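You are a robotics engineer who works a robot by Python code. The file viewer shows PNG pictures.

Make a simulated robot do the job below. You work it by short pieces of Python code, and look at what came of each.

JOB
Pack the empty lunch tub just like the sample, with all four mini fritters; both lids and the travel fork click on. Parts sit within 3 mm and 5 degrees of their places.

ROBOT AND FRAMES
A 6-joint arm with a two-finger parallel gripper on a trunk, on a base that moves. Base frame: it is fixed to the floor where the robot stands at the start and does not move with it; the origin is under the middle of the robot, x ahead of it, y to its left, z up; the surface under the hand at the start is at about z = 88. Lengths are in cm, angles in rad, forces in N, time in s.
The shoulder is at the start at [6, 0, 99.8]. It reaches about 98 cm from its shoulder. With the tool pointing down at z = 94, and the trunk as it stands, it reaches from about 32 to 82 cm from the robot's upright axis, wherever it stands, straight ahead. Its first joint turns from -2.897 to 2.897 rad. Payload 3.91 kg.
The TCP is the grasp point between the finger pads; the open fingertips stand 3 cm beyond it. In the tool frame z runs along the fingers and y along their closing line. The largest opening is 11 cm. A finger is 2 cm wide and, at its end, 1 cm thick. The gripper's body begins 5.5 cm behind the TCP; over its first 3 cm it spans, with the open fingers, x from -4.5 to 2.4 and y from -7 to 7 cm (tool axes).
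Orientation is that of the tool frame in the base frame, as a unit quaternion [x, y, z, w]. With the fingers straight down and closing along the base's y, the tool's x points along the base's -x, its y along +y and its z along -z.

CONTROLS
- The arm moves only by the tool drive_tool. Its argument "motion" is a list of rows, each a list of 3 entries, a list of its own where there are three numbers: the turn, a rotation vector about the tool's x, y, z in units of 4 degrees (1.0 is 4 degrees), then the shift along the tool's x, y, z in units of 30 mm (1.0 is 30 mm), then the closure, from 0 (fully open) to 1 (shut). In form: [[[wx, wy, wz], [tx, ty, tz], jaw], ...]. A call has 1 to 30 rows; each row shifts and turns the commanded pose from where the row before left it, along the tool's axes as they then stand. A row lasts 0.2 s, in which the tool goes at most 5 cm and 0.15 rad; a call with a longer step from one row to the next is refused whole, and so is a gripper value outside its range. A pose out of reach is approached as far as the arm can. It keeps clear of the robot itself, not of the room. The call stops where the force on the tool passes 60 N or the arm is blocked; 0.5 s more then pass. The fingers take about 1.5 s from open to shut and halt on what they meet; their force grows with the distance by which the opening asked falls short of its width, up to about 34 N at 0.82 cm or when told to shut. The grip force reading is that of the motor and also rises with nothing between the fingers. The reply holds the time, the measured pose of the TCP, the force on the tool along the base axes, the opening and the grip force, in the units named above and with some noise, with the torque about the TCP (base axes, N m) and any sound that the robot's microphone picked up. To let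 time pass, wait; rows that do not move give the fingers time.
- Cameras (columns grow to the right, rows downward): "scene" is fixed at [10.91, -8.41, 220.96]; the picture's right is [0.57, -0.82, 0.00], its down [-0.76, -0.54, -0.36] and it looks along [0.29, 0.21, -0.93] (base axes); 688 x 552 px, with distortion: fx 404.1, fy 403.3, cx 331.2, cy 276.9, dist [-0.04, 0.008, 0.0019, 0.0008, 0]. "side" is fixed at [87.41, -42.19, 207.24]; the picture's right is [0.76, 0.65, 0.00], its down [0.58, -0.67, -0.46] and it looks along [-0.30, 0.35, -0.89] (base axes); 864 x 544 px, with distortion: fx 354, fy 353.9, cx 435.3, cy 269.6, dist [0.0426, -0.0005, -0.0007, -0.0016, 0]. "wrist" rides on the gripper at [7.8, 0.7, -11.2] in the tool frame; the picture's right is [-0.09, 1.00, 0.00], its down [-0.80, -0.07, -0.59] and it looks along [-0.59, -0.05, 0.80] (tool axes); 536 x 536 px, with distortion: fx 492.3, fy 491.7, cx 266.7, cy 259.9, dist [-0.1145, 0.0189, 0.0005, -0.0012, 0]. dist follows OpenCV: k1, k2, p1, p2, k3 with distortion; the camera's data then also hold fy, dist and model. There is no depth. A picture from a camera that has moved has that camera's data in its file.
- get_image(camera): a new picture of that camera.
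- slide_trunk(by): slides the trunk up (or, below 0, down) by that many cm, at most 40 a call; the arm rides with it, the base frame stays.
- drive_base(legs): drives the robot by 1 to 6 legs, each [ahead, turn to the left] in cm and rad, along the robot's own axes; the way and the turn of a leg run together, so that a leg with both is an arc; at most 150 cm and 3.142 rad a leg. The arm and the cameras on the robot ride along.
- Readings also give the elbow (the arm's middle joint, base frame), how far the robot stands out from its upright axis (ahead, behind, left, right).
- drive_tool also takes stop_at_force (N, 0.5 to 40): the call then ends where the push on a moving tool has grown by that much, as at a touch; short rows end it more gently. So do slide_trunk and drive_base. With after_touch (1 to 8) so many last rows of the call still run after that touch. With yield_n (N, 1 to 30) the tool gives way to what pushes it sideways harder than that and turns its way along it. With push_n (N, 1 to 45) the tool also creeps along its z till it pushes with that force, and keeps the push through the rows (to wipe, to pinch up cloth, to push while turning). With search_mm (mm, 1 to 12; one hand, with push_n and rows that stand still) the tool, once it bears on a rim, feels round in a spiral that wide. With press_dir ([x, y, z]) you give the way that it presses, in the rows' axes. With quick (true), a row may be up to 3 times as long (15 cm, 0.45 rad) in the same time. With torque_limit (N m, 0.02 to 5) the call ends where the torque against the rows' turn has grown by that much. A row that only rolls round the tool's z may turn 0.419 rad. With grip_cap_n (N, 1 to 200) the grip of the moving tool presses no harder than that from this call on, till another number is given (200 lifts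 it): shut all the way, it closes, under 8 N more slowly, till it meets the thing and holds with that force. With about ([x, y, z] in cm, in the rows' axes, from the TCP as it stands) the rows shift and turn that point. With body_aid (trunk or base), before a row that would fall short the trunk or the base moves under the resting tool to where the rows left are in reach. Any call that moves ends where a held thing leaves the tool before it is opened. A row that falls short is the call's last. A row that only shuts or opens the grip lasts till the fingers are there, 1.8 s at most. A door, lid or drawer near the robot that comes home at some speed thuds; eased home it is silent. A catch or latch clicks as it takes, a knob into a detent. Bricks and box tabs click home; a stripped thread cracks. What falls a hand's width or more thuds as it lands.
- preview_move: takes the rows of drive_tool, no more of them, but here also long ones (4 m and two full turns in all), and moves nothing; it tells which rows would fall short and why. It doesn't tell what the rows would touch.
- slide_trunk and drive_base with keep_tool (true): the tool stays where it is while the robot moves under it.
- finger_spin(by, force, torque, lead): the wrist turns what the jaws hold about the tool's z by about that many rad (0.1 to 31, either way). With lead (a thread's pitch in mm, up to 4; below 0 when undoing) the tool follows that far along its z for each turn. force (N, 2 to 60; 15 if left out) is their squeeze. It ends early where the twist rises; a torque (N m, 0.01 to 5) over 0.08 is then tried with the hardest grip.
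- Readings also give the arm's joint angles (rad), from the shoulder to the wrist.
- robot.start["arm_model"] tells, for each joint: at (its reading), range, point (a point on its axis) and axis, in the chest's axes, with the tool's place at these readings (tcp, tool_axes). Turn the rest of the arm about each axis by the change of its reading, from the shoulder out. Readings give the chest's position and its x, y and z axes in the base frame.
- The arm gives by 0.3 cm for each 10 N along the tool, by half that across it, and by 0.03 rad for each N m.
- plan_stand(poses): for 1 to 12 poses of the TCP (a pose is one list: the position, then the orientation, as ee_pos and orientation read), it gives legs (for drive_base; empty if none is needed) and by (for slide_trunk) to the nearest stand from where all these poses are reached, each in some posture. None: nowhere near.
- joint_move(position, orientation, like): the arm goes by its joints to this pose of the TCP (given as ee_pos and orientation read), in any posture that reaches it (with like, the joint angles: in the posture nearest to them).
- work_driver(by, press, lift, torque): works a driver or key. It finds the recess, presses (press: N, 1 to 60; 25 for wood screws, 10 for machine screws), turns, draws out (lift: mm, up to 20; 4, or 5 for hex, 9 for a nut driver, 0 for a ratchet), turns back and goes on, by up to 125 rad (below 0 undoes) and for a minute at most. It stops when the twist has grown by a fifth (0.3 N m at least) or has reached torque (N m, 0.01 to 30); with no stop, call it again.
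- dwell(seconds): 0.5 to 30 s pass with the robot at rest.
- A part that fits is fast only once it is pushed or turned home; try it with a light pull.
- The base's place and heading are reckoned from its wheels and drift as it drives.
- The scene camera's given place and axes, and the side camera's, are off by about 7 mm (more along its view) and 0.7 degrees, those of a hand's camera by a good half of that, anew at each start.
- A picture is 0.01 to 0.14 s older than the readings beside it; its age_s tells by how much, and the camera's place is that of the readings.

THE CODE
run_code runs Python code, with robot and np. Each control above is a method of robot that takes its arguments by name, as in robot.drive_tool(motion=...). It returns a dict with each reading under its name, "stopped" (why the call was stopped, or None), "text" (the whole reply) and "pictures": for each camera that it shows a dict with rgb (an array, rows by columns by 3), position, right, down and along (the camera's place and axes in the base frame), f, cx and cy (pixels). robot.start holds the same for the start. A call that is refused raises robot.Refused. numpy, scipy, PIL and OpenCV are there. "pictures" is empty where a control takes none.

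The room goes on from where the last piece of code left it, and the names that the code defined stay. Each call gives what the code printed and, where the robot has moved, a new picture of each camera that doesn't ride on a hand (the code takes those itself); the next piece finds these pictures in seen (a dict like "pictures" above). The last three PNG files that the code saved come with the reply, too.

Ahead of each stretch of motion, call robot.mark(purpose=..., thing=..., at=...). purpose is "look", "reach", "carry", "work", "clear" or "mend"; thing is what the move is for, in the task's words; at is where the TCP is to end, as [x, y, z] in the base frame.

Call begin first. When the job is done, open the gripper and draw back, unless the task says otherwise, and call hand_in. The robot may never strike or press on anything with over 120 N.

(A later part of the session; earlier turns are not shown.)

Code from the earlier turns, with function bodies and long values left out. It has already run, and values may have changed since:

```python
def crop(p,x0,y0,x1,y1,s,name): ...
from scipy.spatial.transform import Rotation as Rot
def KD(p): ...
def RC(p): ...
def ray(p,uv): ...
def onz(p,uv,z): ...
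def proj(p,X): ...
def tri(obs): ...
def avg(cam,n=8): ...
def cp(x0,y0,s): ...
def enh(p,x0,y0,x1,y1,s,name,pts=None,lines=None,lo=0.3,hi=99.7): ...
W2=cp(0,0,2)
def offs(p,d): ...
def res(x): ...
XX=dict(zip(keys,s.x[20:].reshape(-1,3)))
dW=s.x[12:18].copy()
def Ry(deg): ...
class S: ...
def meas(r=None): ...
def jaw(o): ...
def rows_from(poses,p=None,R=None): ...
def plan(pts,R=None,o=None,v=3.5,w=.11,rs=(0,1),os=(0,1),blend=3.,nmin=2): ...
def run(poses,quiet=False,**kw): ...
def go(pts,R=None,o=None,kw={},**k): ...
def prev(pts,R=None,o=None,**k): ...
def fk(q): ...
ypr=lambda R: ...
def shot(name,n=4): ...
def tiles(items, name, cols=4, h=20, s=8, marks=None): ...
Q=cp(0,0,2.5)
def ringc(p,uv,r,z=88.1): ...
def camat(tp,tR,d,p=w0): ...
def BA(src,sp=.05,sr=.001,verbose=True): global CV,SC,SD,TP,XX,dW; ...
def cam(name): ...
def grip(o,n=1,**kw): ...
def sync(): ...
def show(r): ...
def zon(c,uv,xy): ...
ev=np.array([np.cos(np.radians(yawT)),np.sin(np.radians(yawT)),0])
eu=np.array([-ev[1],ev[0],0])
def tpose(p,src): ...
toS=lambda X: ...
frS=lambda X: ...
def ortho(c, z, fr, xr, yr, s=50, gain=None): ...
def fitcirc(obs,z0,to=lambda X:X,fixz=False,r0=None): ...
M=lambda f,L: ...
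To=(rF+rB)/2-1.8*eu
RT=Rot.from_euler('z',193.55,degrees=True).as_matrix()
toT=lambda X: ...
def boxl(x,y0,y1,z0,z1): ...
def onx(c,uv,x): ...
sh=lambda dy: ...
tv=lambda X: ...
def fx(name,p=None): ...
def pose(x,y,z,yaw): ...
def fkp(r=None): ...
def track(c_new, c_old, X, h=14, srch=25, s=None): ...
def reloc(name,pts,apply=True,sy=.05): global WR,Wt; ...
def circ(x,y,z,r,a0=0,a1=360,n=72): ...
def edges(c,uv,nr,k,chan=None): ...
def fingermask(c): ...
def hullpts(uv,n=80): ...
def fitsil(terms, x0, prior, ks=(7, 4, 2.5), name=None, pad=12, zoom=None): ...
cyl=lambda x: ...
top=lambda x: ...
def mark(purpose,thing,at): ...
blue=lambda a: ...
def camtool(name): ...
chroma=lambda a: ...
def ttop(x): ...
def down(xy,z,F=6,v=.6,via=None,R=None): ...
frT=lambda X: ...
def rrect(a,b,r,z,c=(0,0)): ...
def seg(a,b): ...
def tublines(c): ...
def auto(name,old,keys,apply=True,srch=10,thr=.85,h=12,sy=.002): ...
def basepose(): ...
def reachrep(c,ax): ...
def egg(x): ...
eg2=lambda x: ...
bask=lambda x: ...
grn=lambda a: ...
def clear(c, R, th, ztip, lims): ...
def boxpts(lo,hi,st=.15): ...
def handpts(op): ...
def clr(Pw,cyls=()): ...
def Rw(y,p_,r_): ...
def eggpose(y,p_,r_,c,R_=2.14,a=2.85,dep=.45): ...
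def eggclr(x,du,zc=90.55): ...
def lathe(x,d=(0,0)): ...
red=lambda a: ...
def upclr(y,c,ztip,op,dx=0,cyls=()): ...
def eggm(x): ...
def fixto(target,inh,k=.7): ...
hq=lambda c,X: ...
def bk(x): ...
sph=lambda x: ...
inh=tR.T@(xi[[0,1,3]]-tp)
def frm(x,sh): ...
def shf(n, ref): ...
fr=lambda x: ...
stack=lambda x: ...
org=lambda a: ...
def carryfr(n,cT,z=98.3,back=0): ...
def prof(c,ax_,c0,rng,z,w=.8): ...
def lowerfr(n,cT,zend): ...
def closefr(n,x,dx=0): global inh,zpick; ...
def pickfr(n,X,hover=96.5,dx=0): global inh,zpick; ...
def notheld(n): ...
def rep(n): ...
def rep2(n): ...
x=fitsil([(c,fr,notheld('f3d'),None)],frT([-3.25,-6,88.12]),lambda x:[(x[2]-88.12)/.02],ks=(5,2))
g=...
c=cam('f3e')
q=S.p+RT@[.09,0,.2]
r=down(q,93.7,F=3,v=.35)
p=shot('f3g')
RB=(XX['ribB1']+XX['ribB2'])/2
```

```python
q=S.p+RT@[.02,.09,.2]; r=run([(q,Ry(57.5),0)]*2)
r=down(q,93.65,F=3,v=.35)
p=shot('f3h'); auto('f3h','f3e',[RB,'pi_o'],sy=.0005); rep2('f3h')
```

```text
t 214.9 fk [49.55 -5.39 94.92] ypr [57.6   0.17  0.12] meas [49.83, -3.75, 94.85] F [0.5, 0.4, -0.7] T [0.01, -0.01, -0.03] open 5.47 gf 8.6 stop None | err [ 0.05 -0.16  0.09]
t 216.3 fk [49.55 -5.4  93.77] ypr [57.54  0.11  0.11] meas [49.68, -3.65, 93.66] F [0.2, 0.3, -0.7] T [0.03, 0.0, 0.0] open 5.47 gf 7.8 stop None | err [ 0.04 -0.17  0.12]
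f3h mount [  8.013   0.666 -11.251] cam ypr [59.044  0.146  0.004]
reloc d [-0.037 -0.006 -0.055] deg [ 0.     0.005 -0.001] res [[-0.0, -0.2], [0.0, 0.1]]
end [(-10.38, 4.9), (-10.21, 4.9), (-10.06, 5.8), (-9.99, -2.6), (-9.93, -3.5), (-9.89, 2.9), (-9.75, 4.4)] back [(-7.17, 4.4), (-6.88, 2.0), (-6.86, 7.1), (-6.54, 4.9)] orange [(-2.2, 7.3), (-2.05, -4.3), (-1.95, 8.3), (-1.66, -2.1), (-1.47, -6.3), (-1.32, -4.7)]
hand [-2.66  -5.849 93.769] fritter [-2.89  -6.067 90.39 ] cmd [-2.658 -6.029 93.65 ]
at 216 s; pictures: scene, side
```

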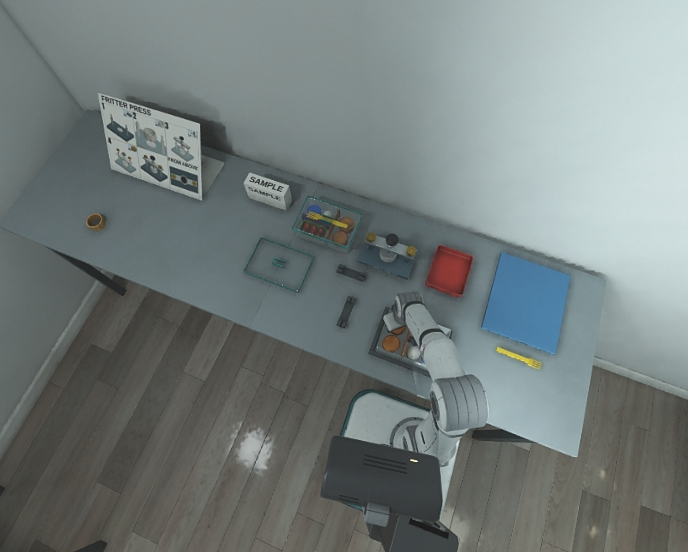

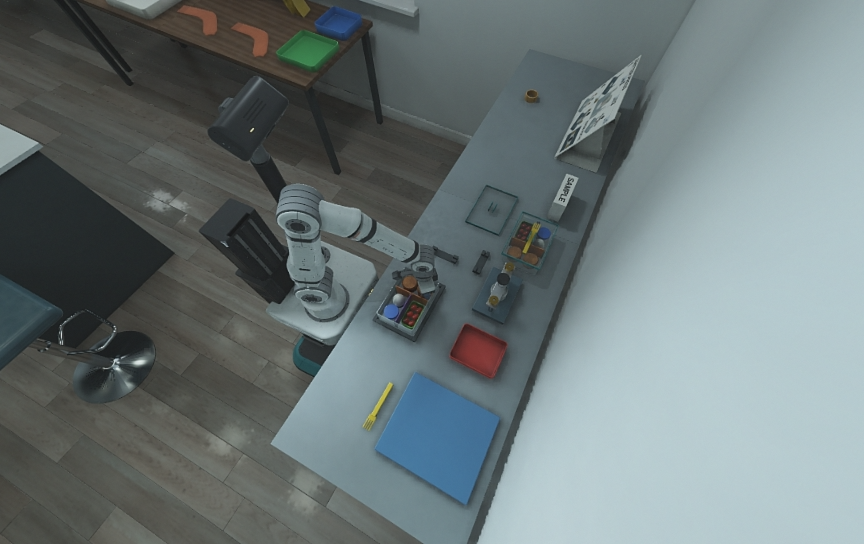

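```python
q=S.p+RT@[-.25,-.02,-.1]; r=run([(q,Ry(55),0)]*2)
r=down(q,92.9,F=3,v=.25)
p=shot('f3i'); auto('f3i','f3e',[RB,'pi_o'],sy=.0005); rep2('f3i')
enh(p,0,0,536,400,2,'b.png',lines=[hq(CV['f3i'],fr(frT([v_,-6.085,z]))) for v_ in(3.2,-3.2) for z in(88.12,89.89)])
```

```text
t 216.8 fk [49.67 -5.27 93.61] ypr [55.02  0.18  0.12] meas [49.86, -3.61, 93.6] F [0.1, -0.4, -0.8] T [-0.01, 0.01, -0.01] open 5.47 gf 8.3 stop None | err [-0.04 -0.11  0.06]
t 218.4 fk [49.78 -5.3  93.15] ypr [55.09  0.22  0.16] meas [50.09, -3.66, 93.13] F [0.4, -0.5, 1.1] T [0.0, 0.01, -0.04] open 5.47 gf 8.7 stop stopped in row 5: the force on the tool changed by as much as was asked; the commanded pose now lies on the row's line, as far along as the tool got | err [ 0.07 -0.15  0.25]
    stopped in row 5 the force on the tool changed by as much as was asked; the commanded pose now lies on the row's line, as far along as the tool got
f3i mount [  7.77    0.824 -11.196] cam ypr [56.518  0.215  0.135]
reloc d [-0.038 -0.038 -0.006] deg [0.002 0.002 0.007] res [[1.0, 0.2], [-0.4, -0.2]]
end [(-10.42, 5.1), (-10.27, 5.1), (-10.12, 5.3), (-10.03, 1.5), (-9.99, 5.4), (-9.87, -3.5), (-9.83, 3.2)] back [(-7.22, 4.7), (-6.85, 5.7), (-6.81, 2.2), (-6.65, 1.9), (-6.56, -2.0), (-6.5, 4.7)] orange [(-2.15, 6.2), (-1.93, 12.7), (-1.64, 0.4), (-1.47, -7.5), (-1.4, -8.6)]
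hand [-2.892 -5.863 93.152] fritter [-3.124 -6.069 89.772] cmd [-2.862 -6.021 93.102]
at 218 s; pictures: scene, side, b.png
```

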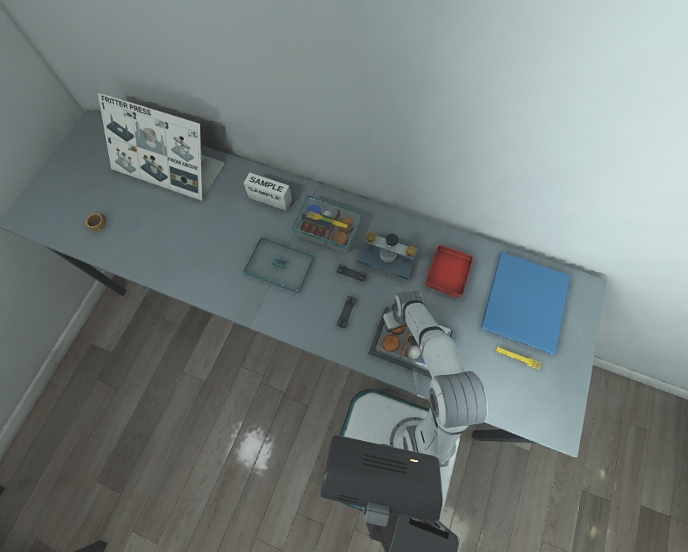

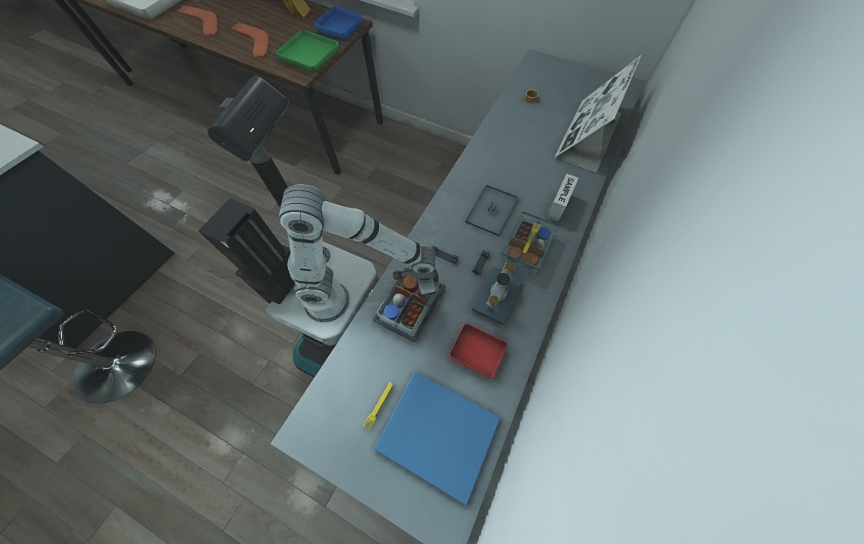

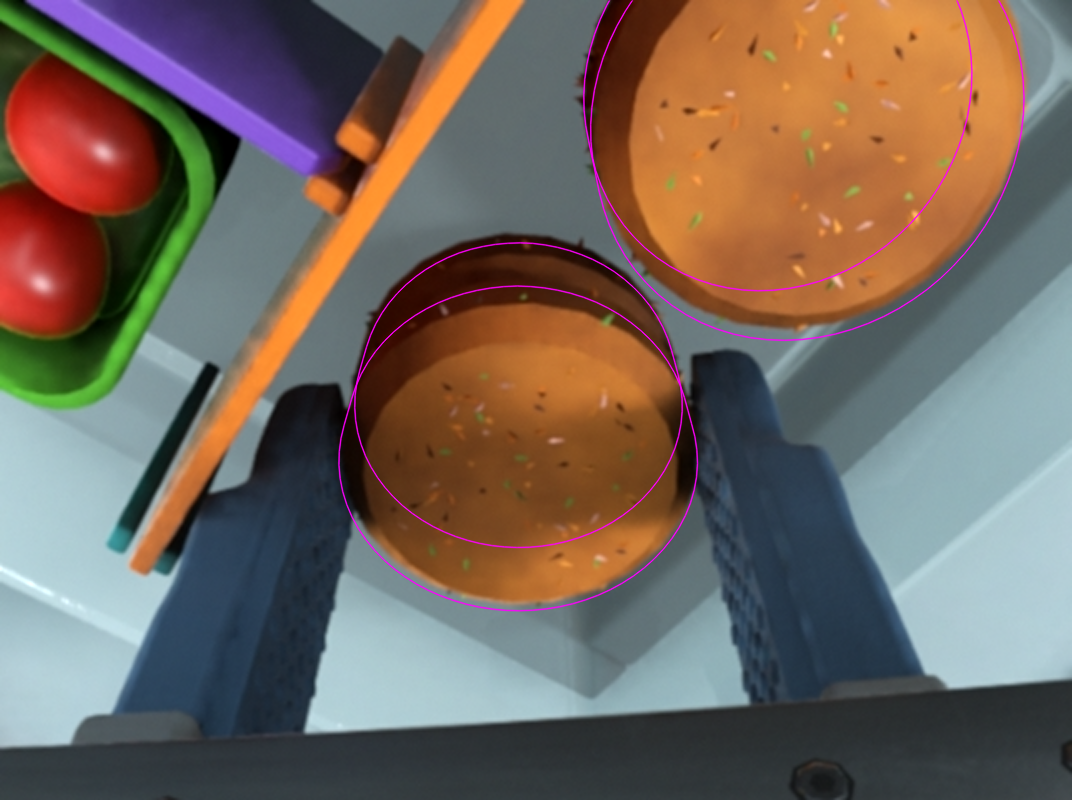

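```python
mark('clear','mini fritter',S.p+[0,0,6])
q=S.p+RT@[.06,-.03,0]
r=run([(S.p,S.R,5.79),(q,S.R,5.79)])
r=go([S.p+[0,0,6]],v=1.3)
p=shot('f3j'); auto('f3j','f3e',[RB,'pi_o'],sy=.0005); c=CV['f3j']
X=frT([-3.15,-6.05,88.12]); x=fitsil([(c,stack,None,None)],[X[0],X[1],88.1,X[0],X[1]],lambda x:[(x[2]-88.1)/.05],ks=(4,2)); print(toT(x[:3]),toT([x[3],x[4],0]))
x=fitsil([(c,bk,lambda q,n:n[:,1]>-.2,None)],[*frT([-3.5,4.25,0])[:2],13.5,91.76],lambda x:[(x[3]-91.74)/.03,(x[2]-13.5)/.3],ks=(4,2)); print(toT(x[[0,1,3]]))
enh(p,0,0,536,400,2,'b.png',lines=[hq(c,fr(frT([v_,-6.085,z]))) for v_ in(3.2,-3.2) for z in(88.1,89.87)])
enh(fx('side'),368,260,453,347,10,'c.png',hi=97)
LC=XX['L_br']-7.34*ev+10.63*eu; print(LC,(XX['lid_fl']+XX['lid_br']+XX['lid_fr']+XX['lid_bl'])/4); reachrep(*basepose())
for z in(97,95,92.1): print(z,robot.preview_move(motion=rows_from([(np.array([LC[0],LC[1],z]),Ry(103.5),5)]))['text'])
```

```text
t 219.1 fk [49.72 -5.32 93.16] ypr [55.04  0.22  0.17] meas [50.04, -3.62, 93.12] F [1.0, -2.4, 0.1] T [0.06, 0.03, 0.06] open 5.76 gf 0.0 stop None | err [ 0.12 -0.14  0.06]
t 220.8 fk [49.67 -5.36 99.11] ypr [55.04  0.24  0.14] meas [50.01, -3.61, 99.07] F [0.3, -0.1, -0.1] T [-0.01, -0.02, 0.01] open 5.78 gf 0.0 stop None | err [ 0.07 -0.18  0.01]
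f3j mount [  7.927   0.791 -11.005] cam ypr [56.61   0.141  0.03 ]
reloc d [-0.074  0.009  0.047] deg [ 0.001 -0.004  0.006] res [[0.8, 1.5], [-0.4, -0.5]]
fit [49.9   -5.175 88.079 49.856 -5.108] med px 0.23207621719642546 n [80]
[-3.088 -5.982 88.079] [-3.061 -6.058  0.   ]
fit [ 52.656 -15.073  13.529  91.736] med px 0.035838376286392304 n [23]
[-3.448  4.286 91.736]
[45.647 41.185 88.946] [45.515 41.249 88.485]
centre [  8.682 -34.759] heading to v 1.9737487510224891 shoulder [ 14.679 -34.552]
{'f4': 73.9, 'f3': 66.9, 'lid': 75.1, 'ring': 28.1, 'fr': 31.9, 'fork': 34.0}
chest v max [25.2, 26.4]
97 every row is in reach
95 every row is in reach
92.1 every row is in reach
at 221 s; pictures: scene, side, b.png, c.png
```

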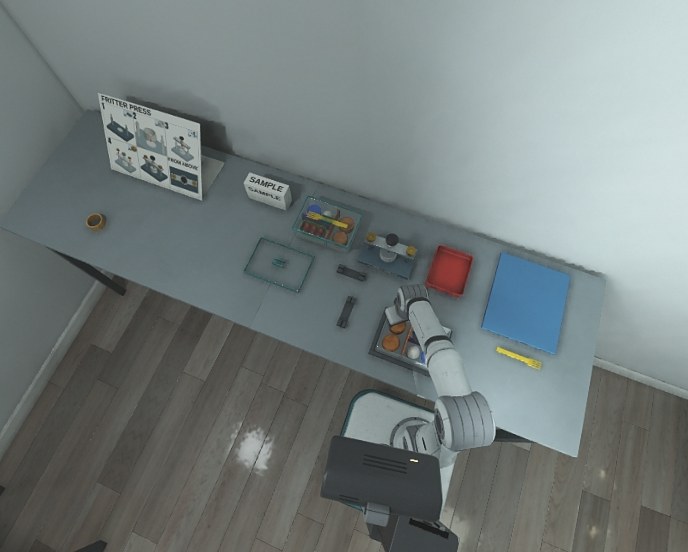

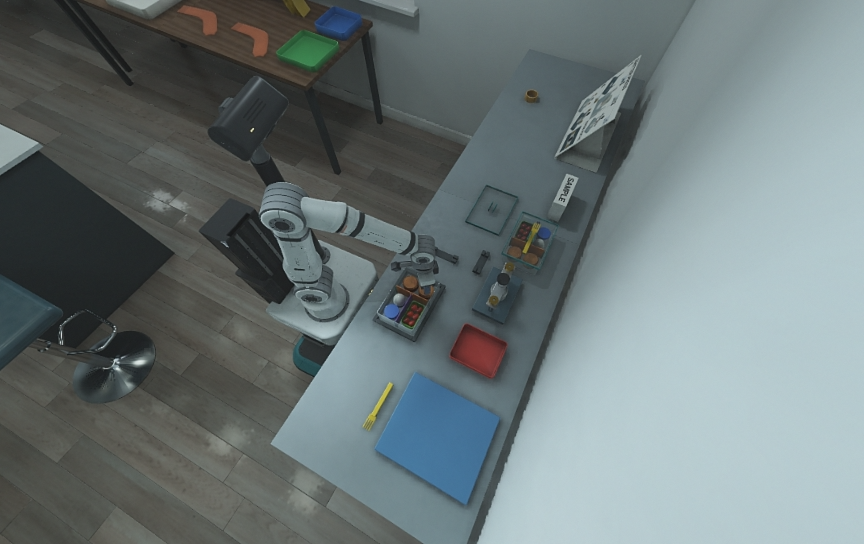

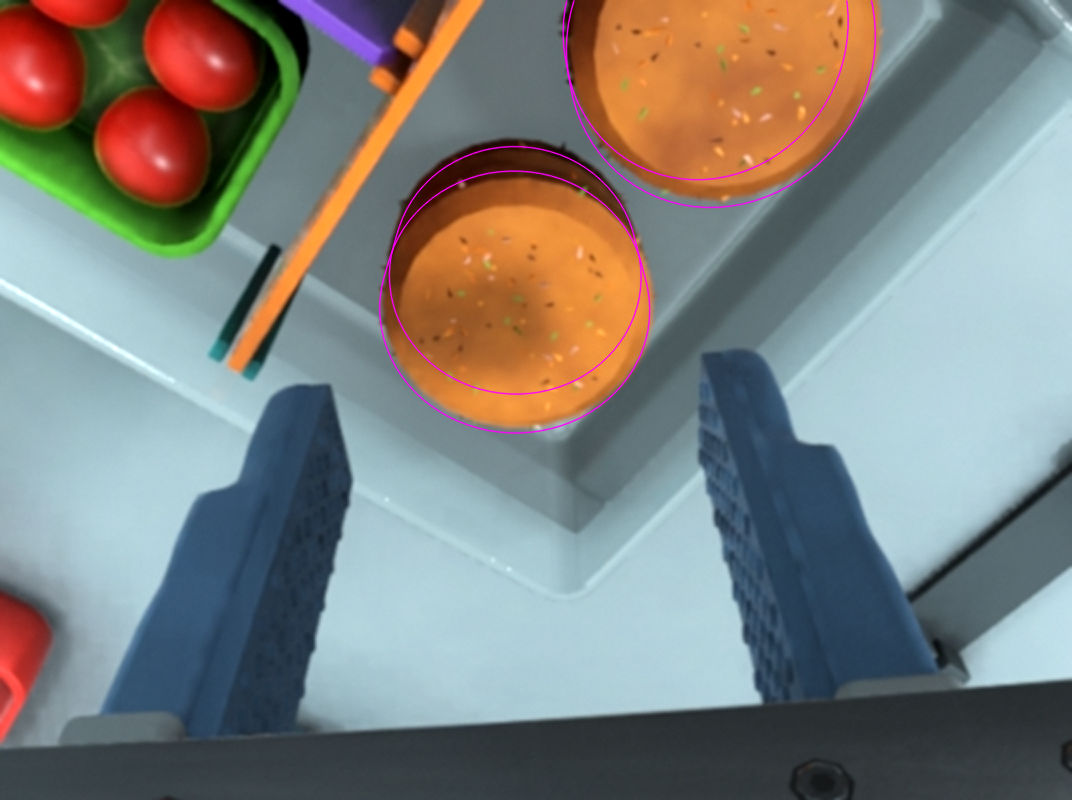

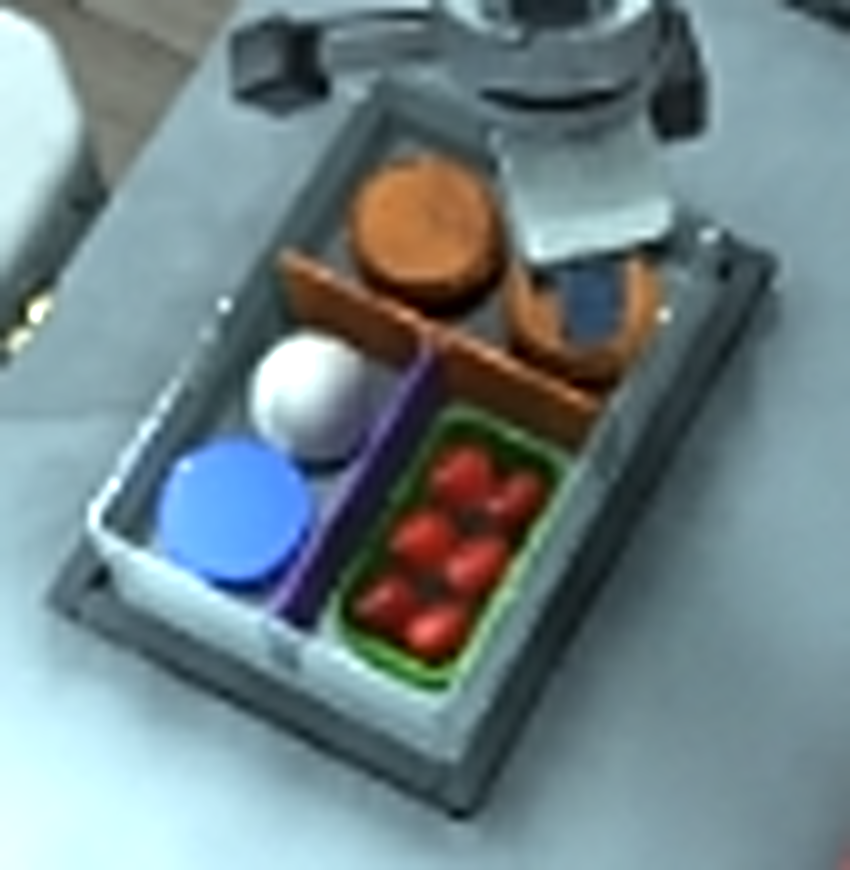

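```python
mark('reach','tub lid',[LC[0],LC[1],92.3])
r=go([[47.2,34.5,101]],Ry(103.5),o=5,v=4.2,w=.13)
p=shot('l1'); c=cam('l1')
def lidlines(c,x):
    R=Rot.from_euler('ZYX',[x[3],*(x[4:6] if len(x)>4 else (0,0))],degrees=True).as_matrix()
    L=[rrect(7.34,10.63,.01,0),rrect(7.34,10.63,.01,-1.1)]+[rrect(.175,2.17,.01,1.62,(s*.95,0)) for s in(1,-1)]
    out=[]
    for l in L:
        X=l@R.T+x[:3]; d=(X-c['position'])@RC(c); ok=np.hypot(d[:,0],d[:,1])<.85*d[:,2]
        for run_ in np.split(np.arange(len(X)),np.where(np.diff(ok.astype(int)))[0]+1):
            if ok[run_[0]] and len(run_)>1: out.append(proj(c,X[run_]))
    return out
enh(p,0,0,536,400,2.5,'a.png',lines=lidlines(c,np.r_[LC,13.5]))
r=go([[LC[0],LC[1],95.8]],o=4.2)
p=shot('l2'); enh(p,0,0,536,400,2.5,'b.png',lines=lidlines(cam('l2'),np.r_[LC,13.5]))
```

```text
t 223.5 fk [ 47.14  34.32 101.05] ypr [103.63  -0.06   0.42] meas [46.48, 35.94, 101.03] F [0.0, -0.1, 0.2] T [0.0, -0.01, -0.01] open 5.18 gf 0.0 stop None | err [-0.06 -0.18  0.05]
l1 mount [  7.92    0.869 -11.152] cam ypr [105.047  -0.111   0.397]
t 224.8 fk [45.64 41.01 95.89] ypr [103.58  -0.02   0.18] meas [44.79, 42.58, 96.0] F [-0.1, 0.3, -0.1] T [0.0, 0.0, 0.01] open 4.3 gf 0.0 stop None | err [-0.   -0.17  0.09]
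l2 mount [  7.942   0.937 -10.969] cam ypr [105.036  -0.043   0.15 ]
at 225 s; pictures: scene, side, a.png, b.png
```

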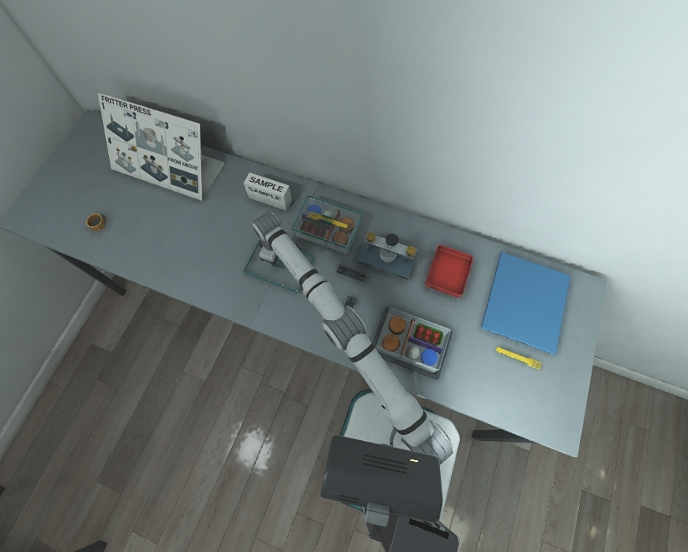

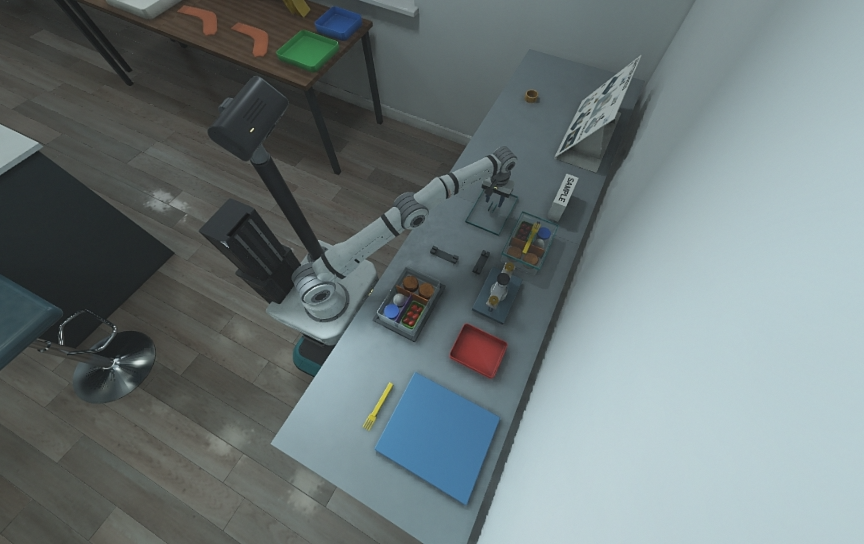

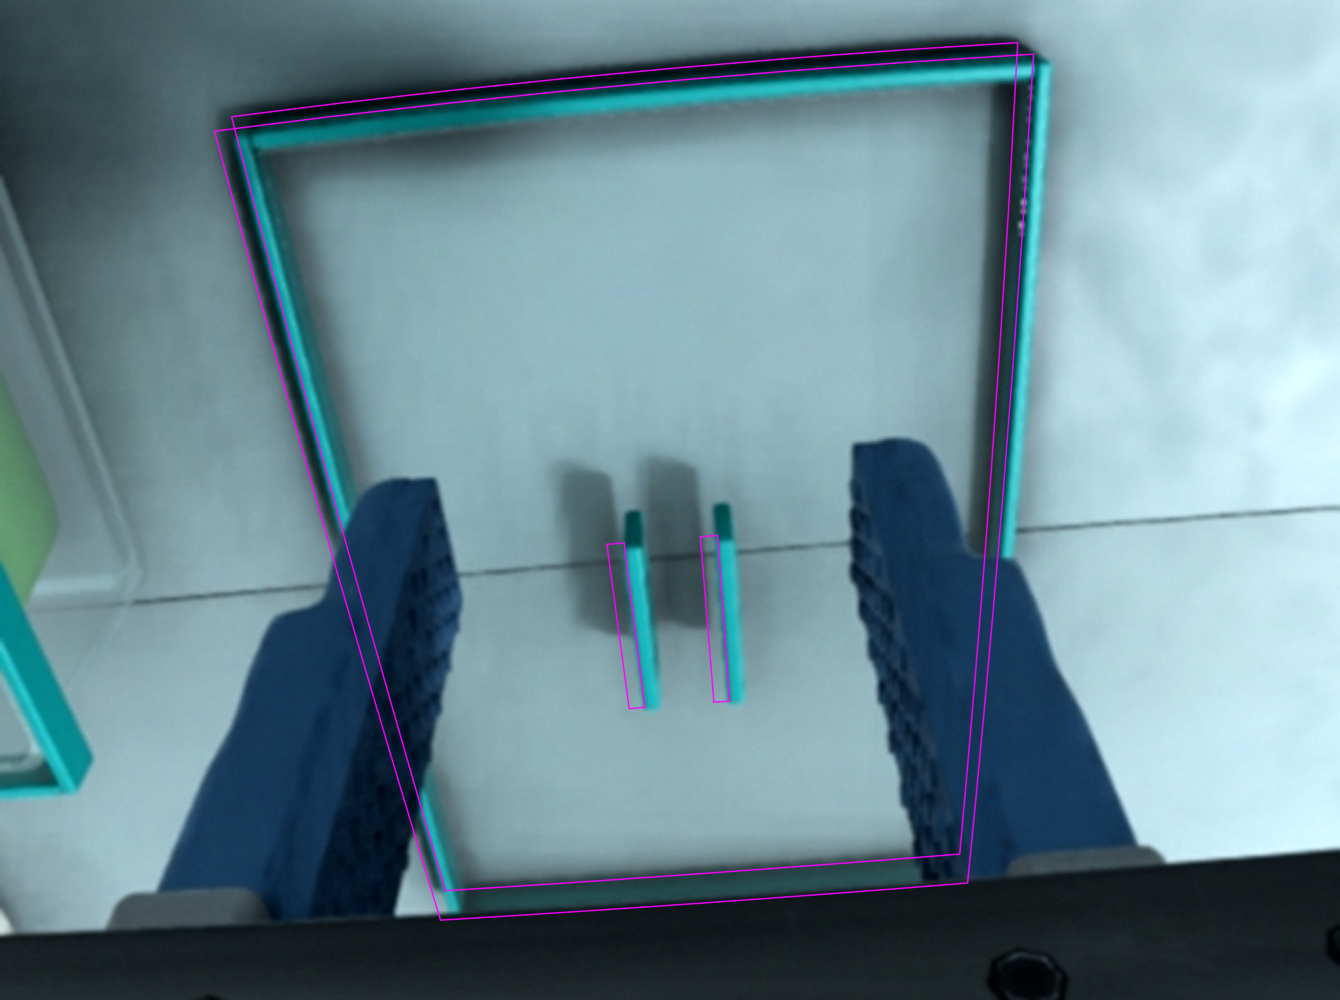

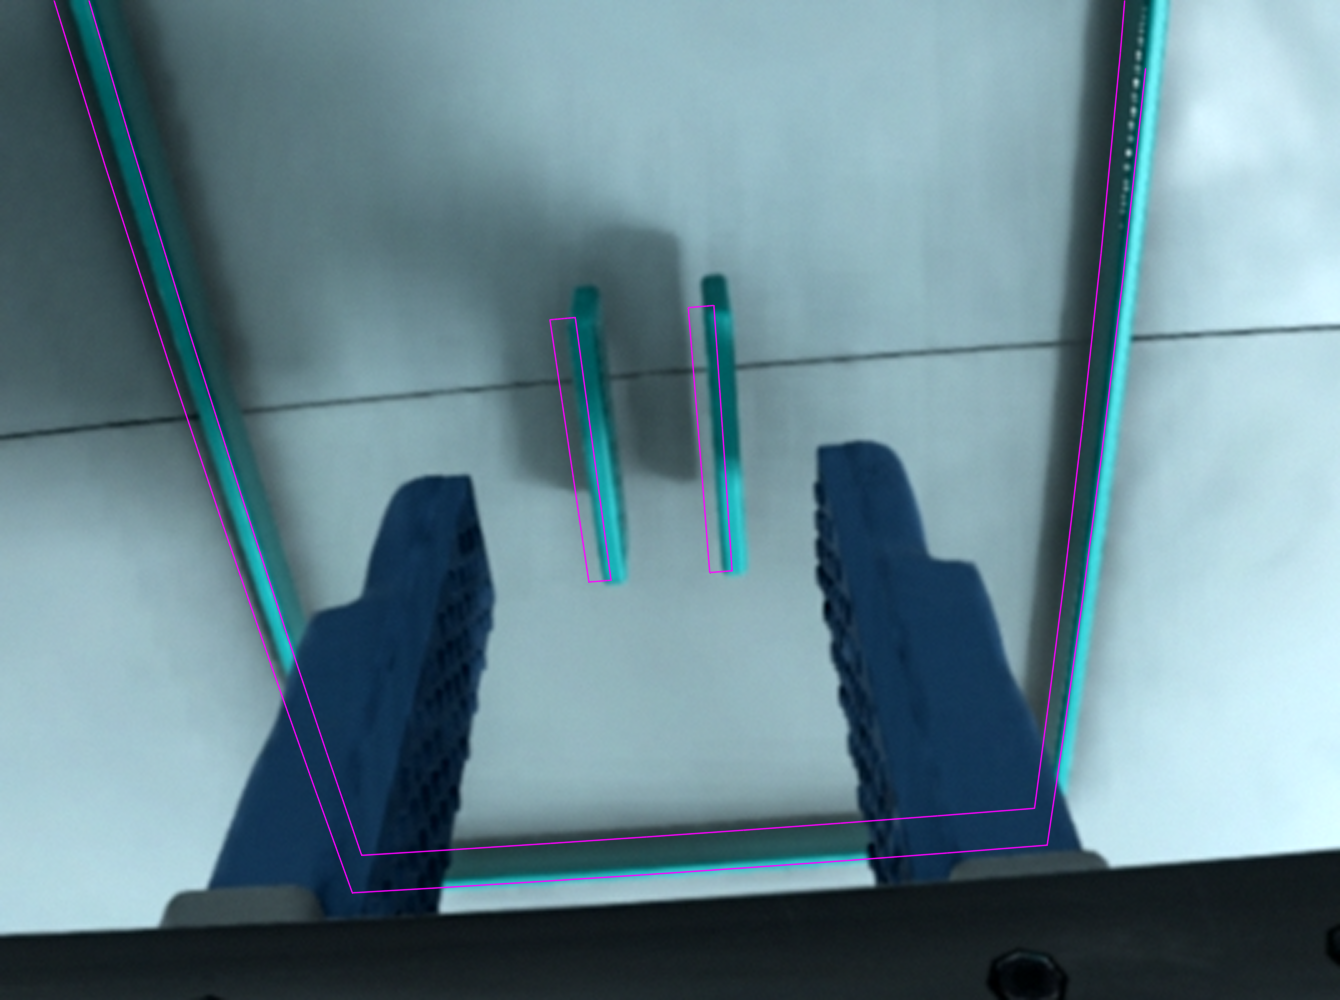

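```python
print(S.p,S.open)
print(fkp())
```

```text
[45.647 41.185 95.8  ] 4.2
(array([45.644, 41.011, 95.888]), array([[ 0.235, -0.972, -0.003],
       [-0.972, -0.235, -0.   ],
       [-0.   ,  0.003, -1.   ]]))
at 225 s; pictures: none, as the robot has not moved
```

```python
p=shot('l3'); c=cam('l3')
enh(p,0,0,536,536,2,'a.png',lines=lidlines(c,np.array([45.37,41.14,88.95,13.5])))
enh(p,0,0,536,536,2,'b.png')
print(S.last['text'])
```

```text
l3 mount [  7.942   0.937 -10.969] cam ypr [105.036  -0.043   0.15 ]
clock: 224.8
ee_pos: [44.79, 42.58, 96.0]
orientation: [0.794, -0.608, -0.001, 0.002]
ft_force: [-0.1, 0.3, -0.1]
torque: [0.0, 0.0, 0.01]
opening: 4.3
grasp_force: 0.0
joint angles: [-0.984, 1.136, 0.0, 0.452, 0.003, 1.555, -0.553]
elbow: [34.3, 7.21, 113.31]
joints allow a turn about the tool's z of: [3.491, -2.443]
trunk travel left (down, up): [-42.3, 18.7]
robot x, y, heading: [17.94, -30.72, 0.296]
stands out: [53.1, 26.0, 67.8, 26.3]
chest position: [17.66, -31.03, 99.94]
chest axes: [[0.9564, 0.2921, 0.0], [-0.2921, 0.9564, 0.0], [0.0, 0.0, 1.0]]
at 225 s; pictures: a.png, b.png
```

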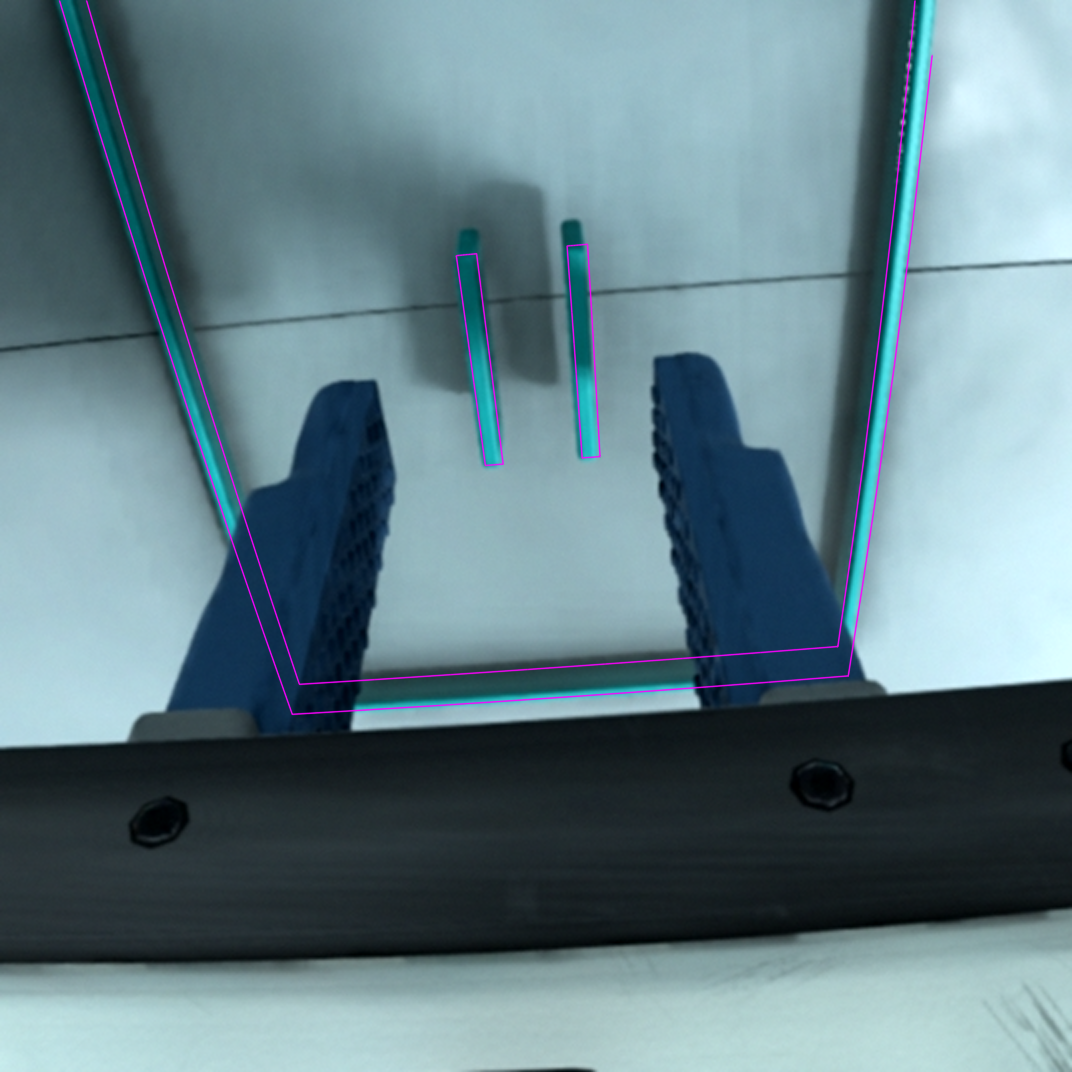

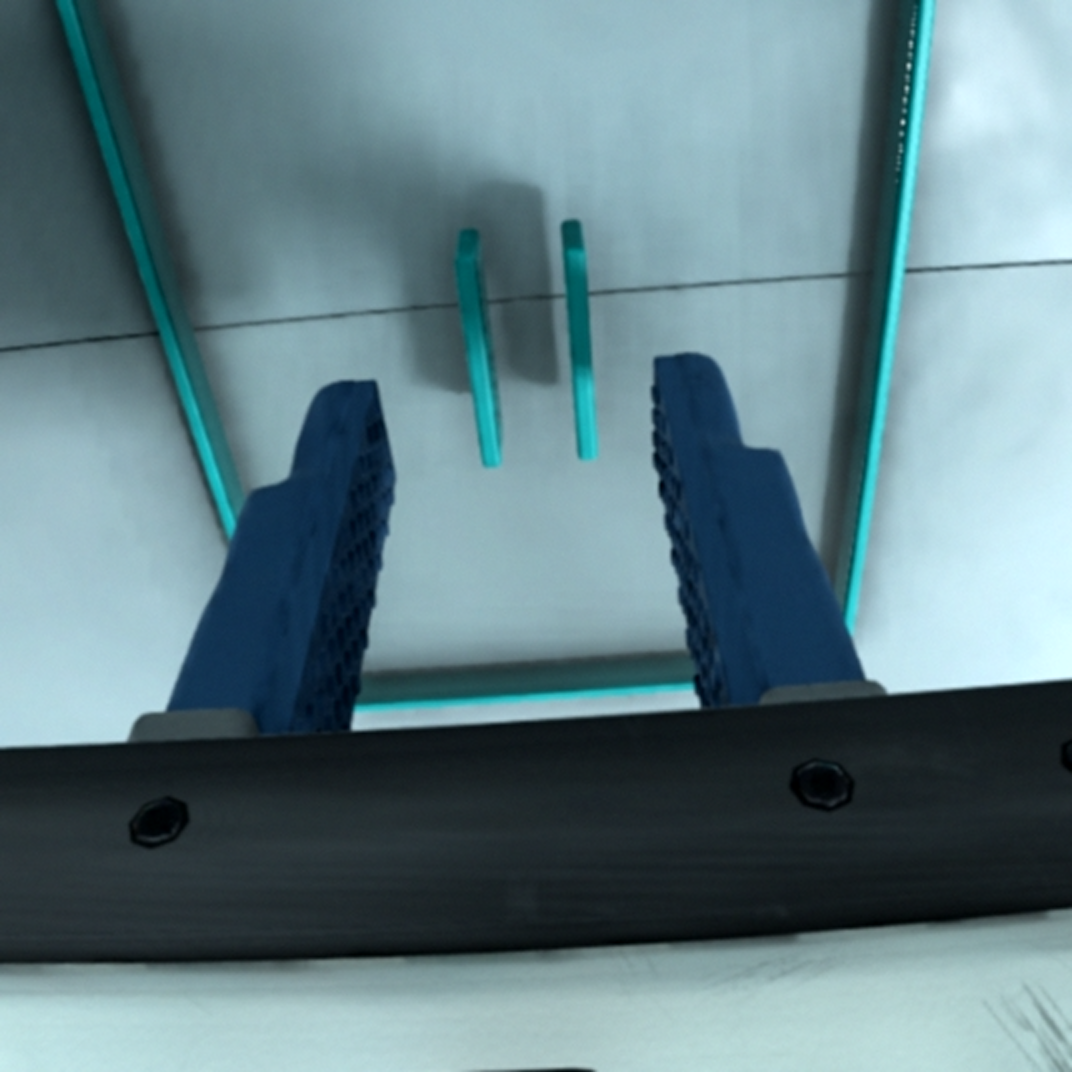

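```python
mark('reach','tub lid',[45.39,41.14,92.2])
q=fixto([45.39,41.14,92.2],np.zeros(3),k=.7); print(q)
r=down(q[:2],q[2],F=4,v=.6,via=[q[0],q[1],94.6])
p=shot('l4'); c=cam('l4')
enh(p,0,0,536,536,2,'a.png',lines=lidlines(c,np.array([45.37,41.14,88.95,13.5])))
```

```text
[45.392 41.261 92.139]
t 227.0 fk [45.38 41.17 92.24] ypr [103.62  -0.02   0.18] meas [44.55, 42.78, 92.25] F [0.2, -0.8, 0.2] T [-0.02, -0.02, 0.03] open 4.3 gf 0.0 stop None | err [-0.01 -0.09  0.1 ]
l4 mount [  7.912   0.857 -11.12 ] cam ypr [105.009  -0.044   0.208]
at 227 s; pictures: scene, side, a.png
```

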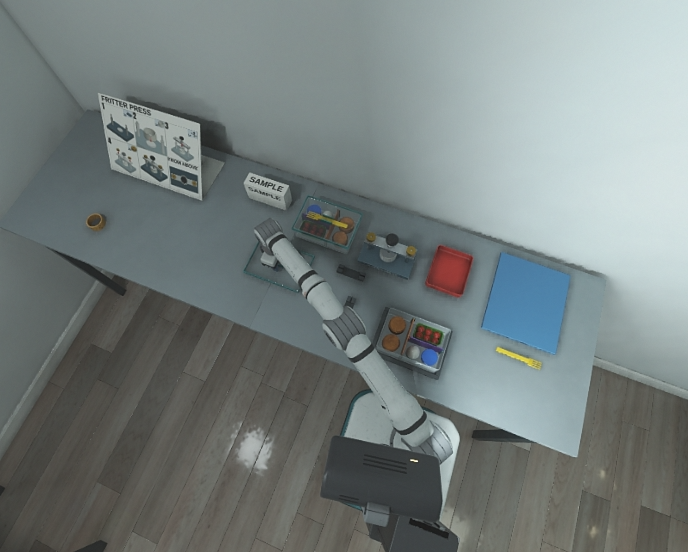

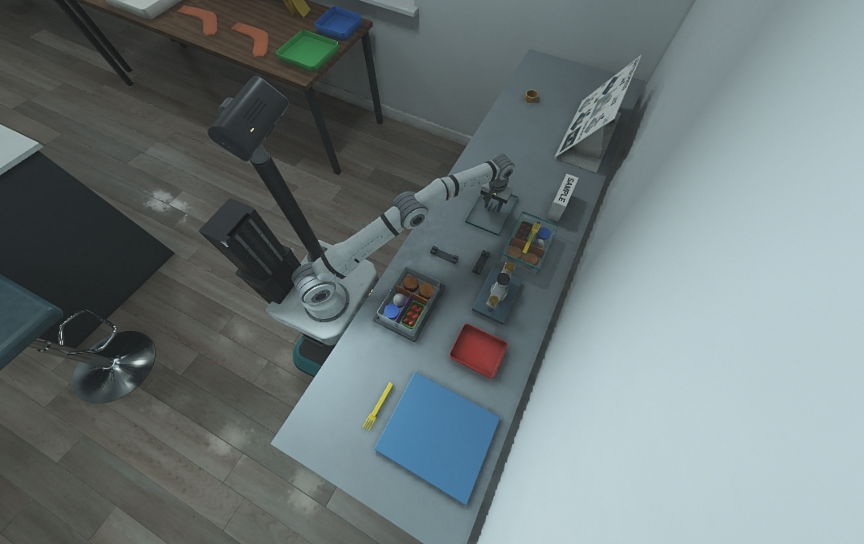

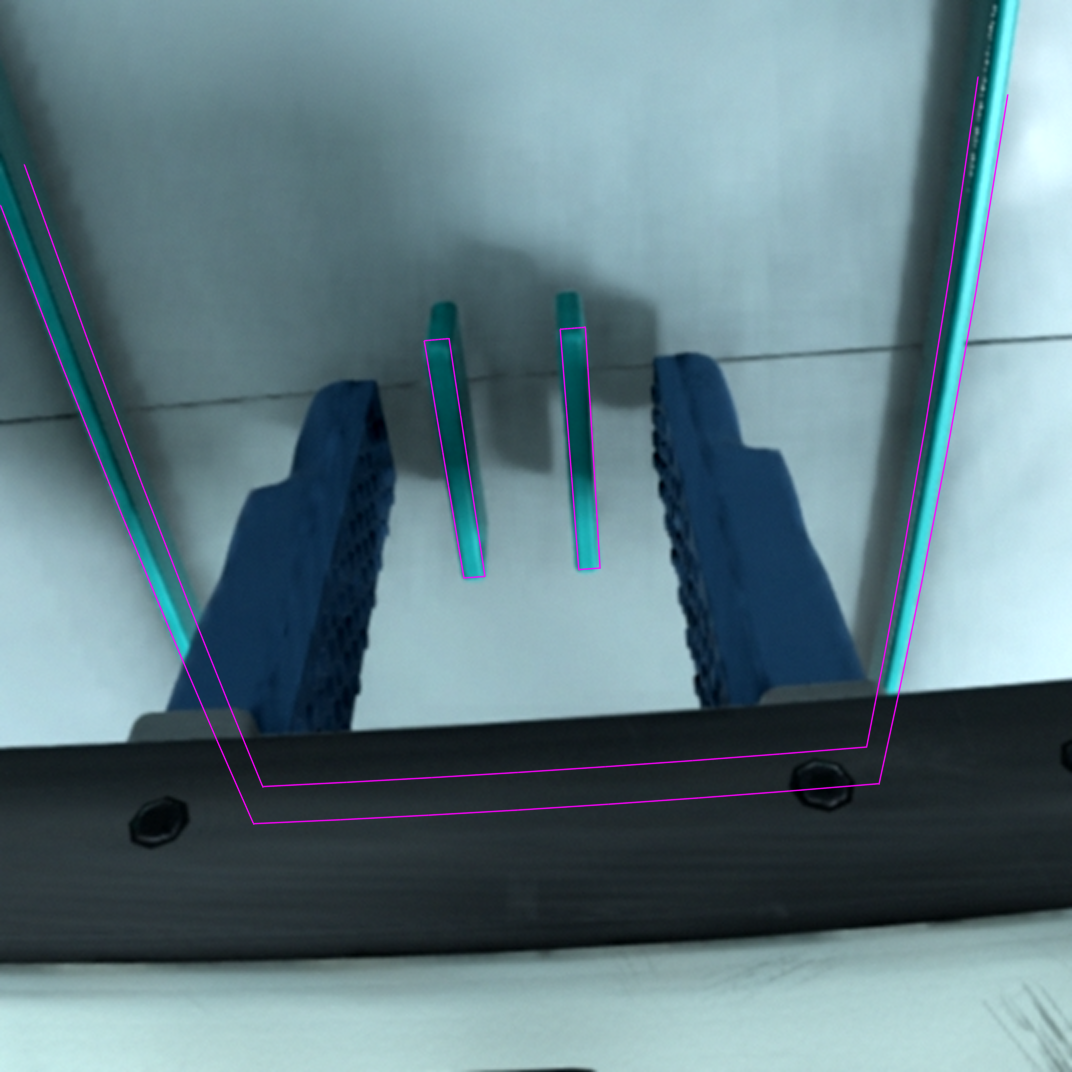

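```python
r=grip(0,1,grip_cap_n=200)
p=shot('l5'); c=cam('l5')
enh(p,0,0,536,536,2,'a.png',lines=lidlines(c,np.array([45.37,41.14,88.95,13.5])))
```

```text
t 227.7 fk [45.38 41.15 92.19] ypr [103.62   0.13   0.28] meas [44.56, 42.81, 92.26] F [0.4, -1.1, -0.1] T [0.07, -0.04, 0.03] open 2.2 gf 34.0 stop None | err [-0.01 -0.12  0.05]
    mean force [-0.24, -0.21, 0.06]
l5 mount [  7.905   0.845 -11.13 ] cam ypr [105.013  -0.025   0.222]
at 228 s; pictures: scene, side, a.png
```

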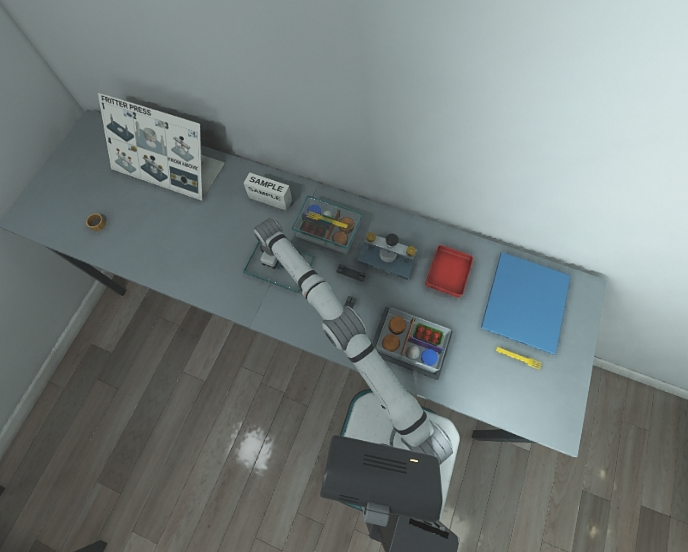

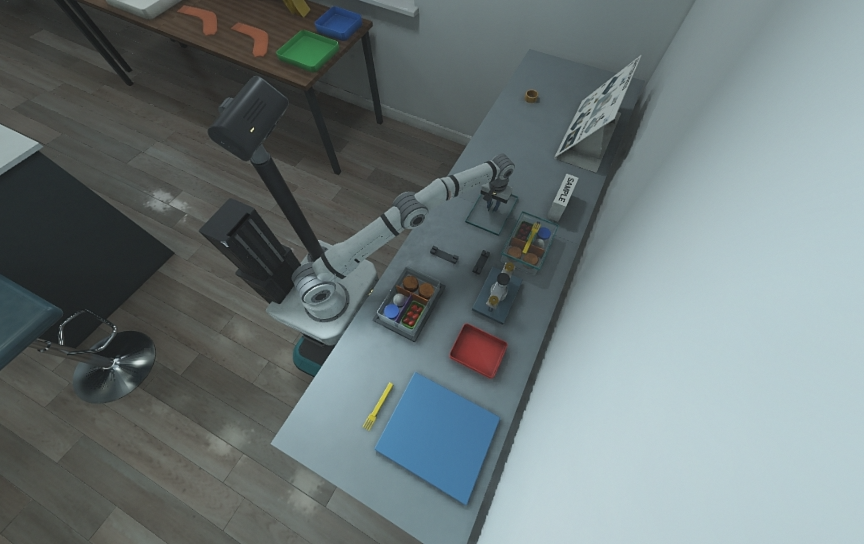

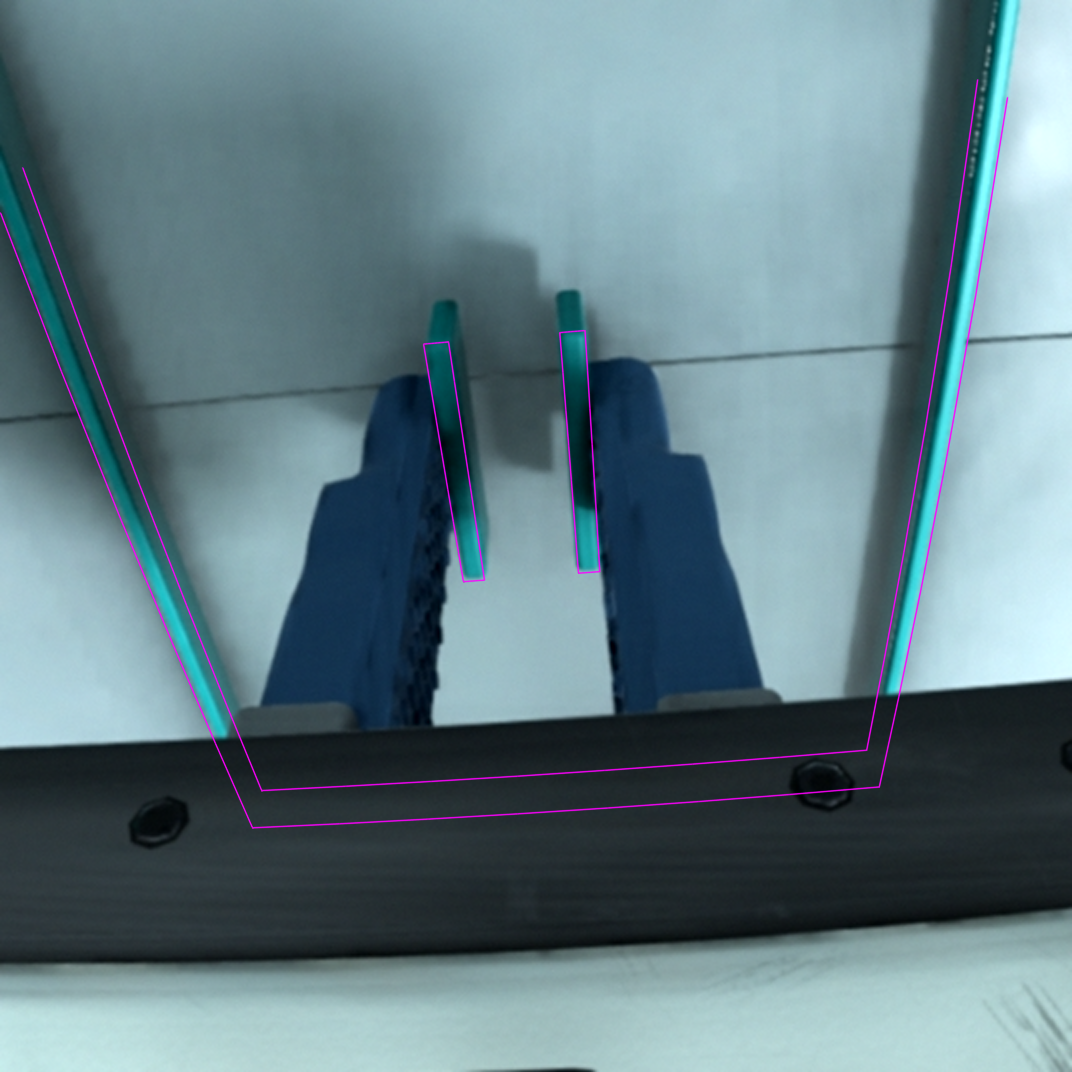

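```python
tgt=np.array([To[0],To[1],100.2])
ps=plan([[45.2,40.6,96.3],[45.3,31,101.8],[To[0],To[1],101.8],tgt],Ry(103.55),v=3.0,blend=3.)
print(len(ps))
pv=robot.preview_move(motion=rows_from(ps)); print(pv['text'][:600])
```

```text
22
every row is in reach
at 228 s; pictures: scene, side
```

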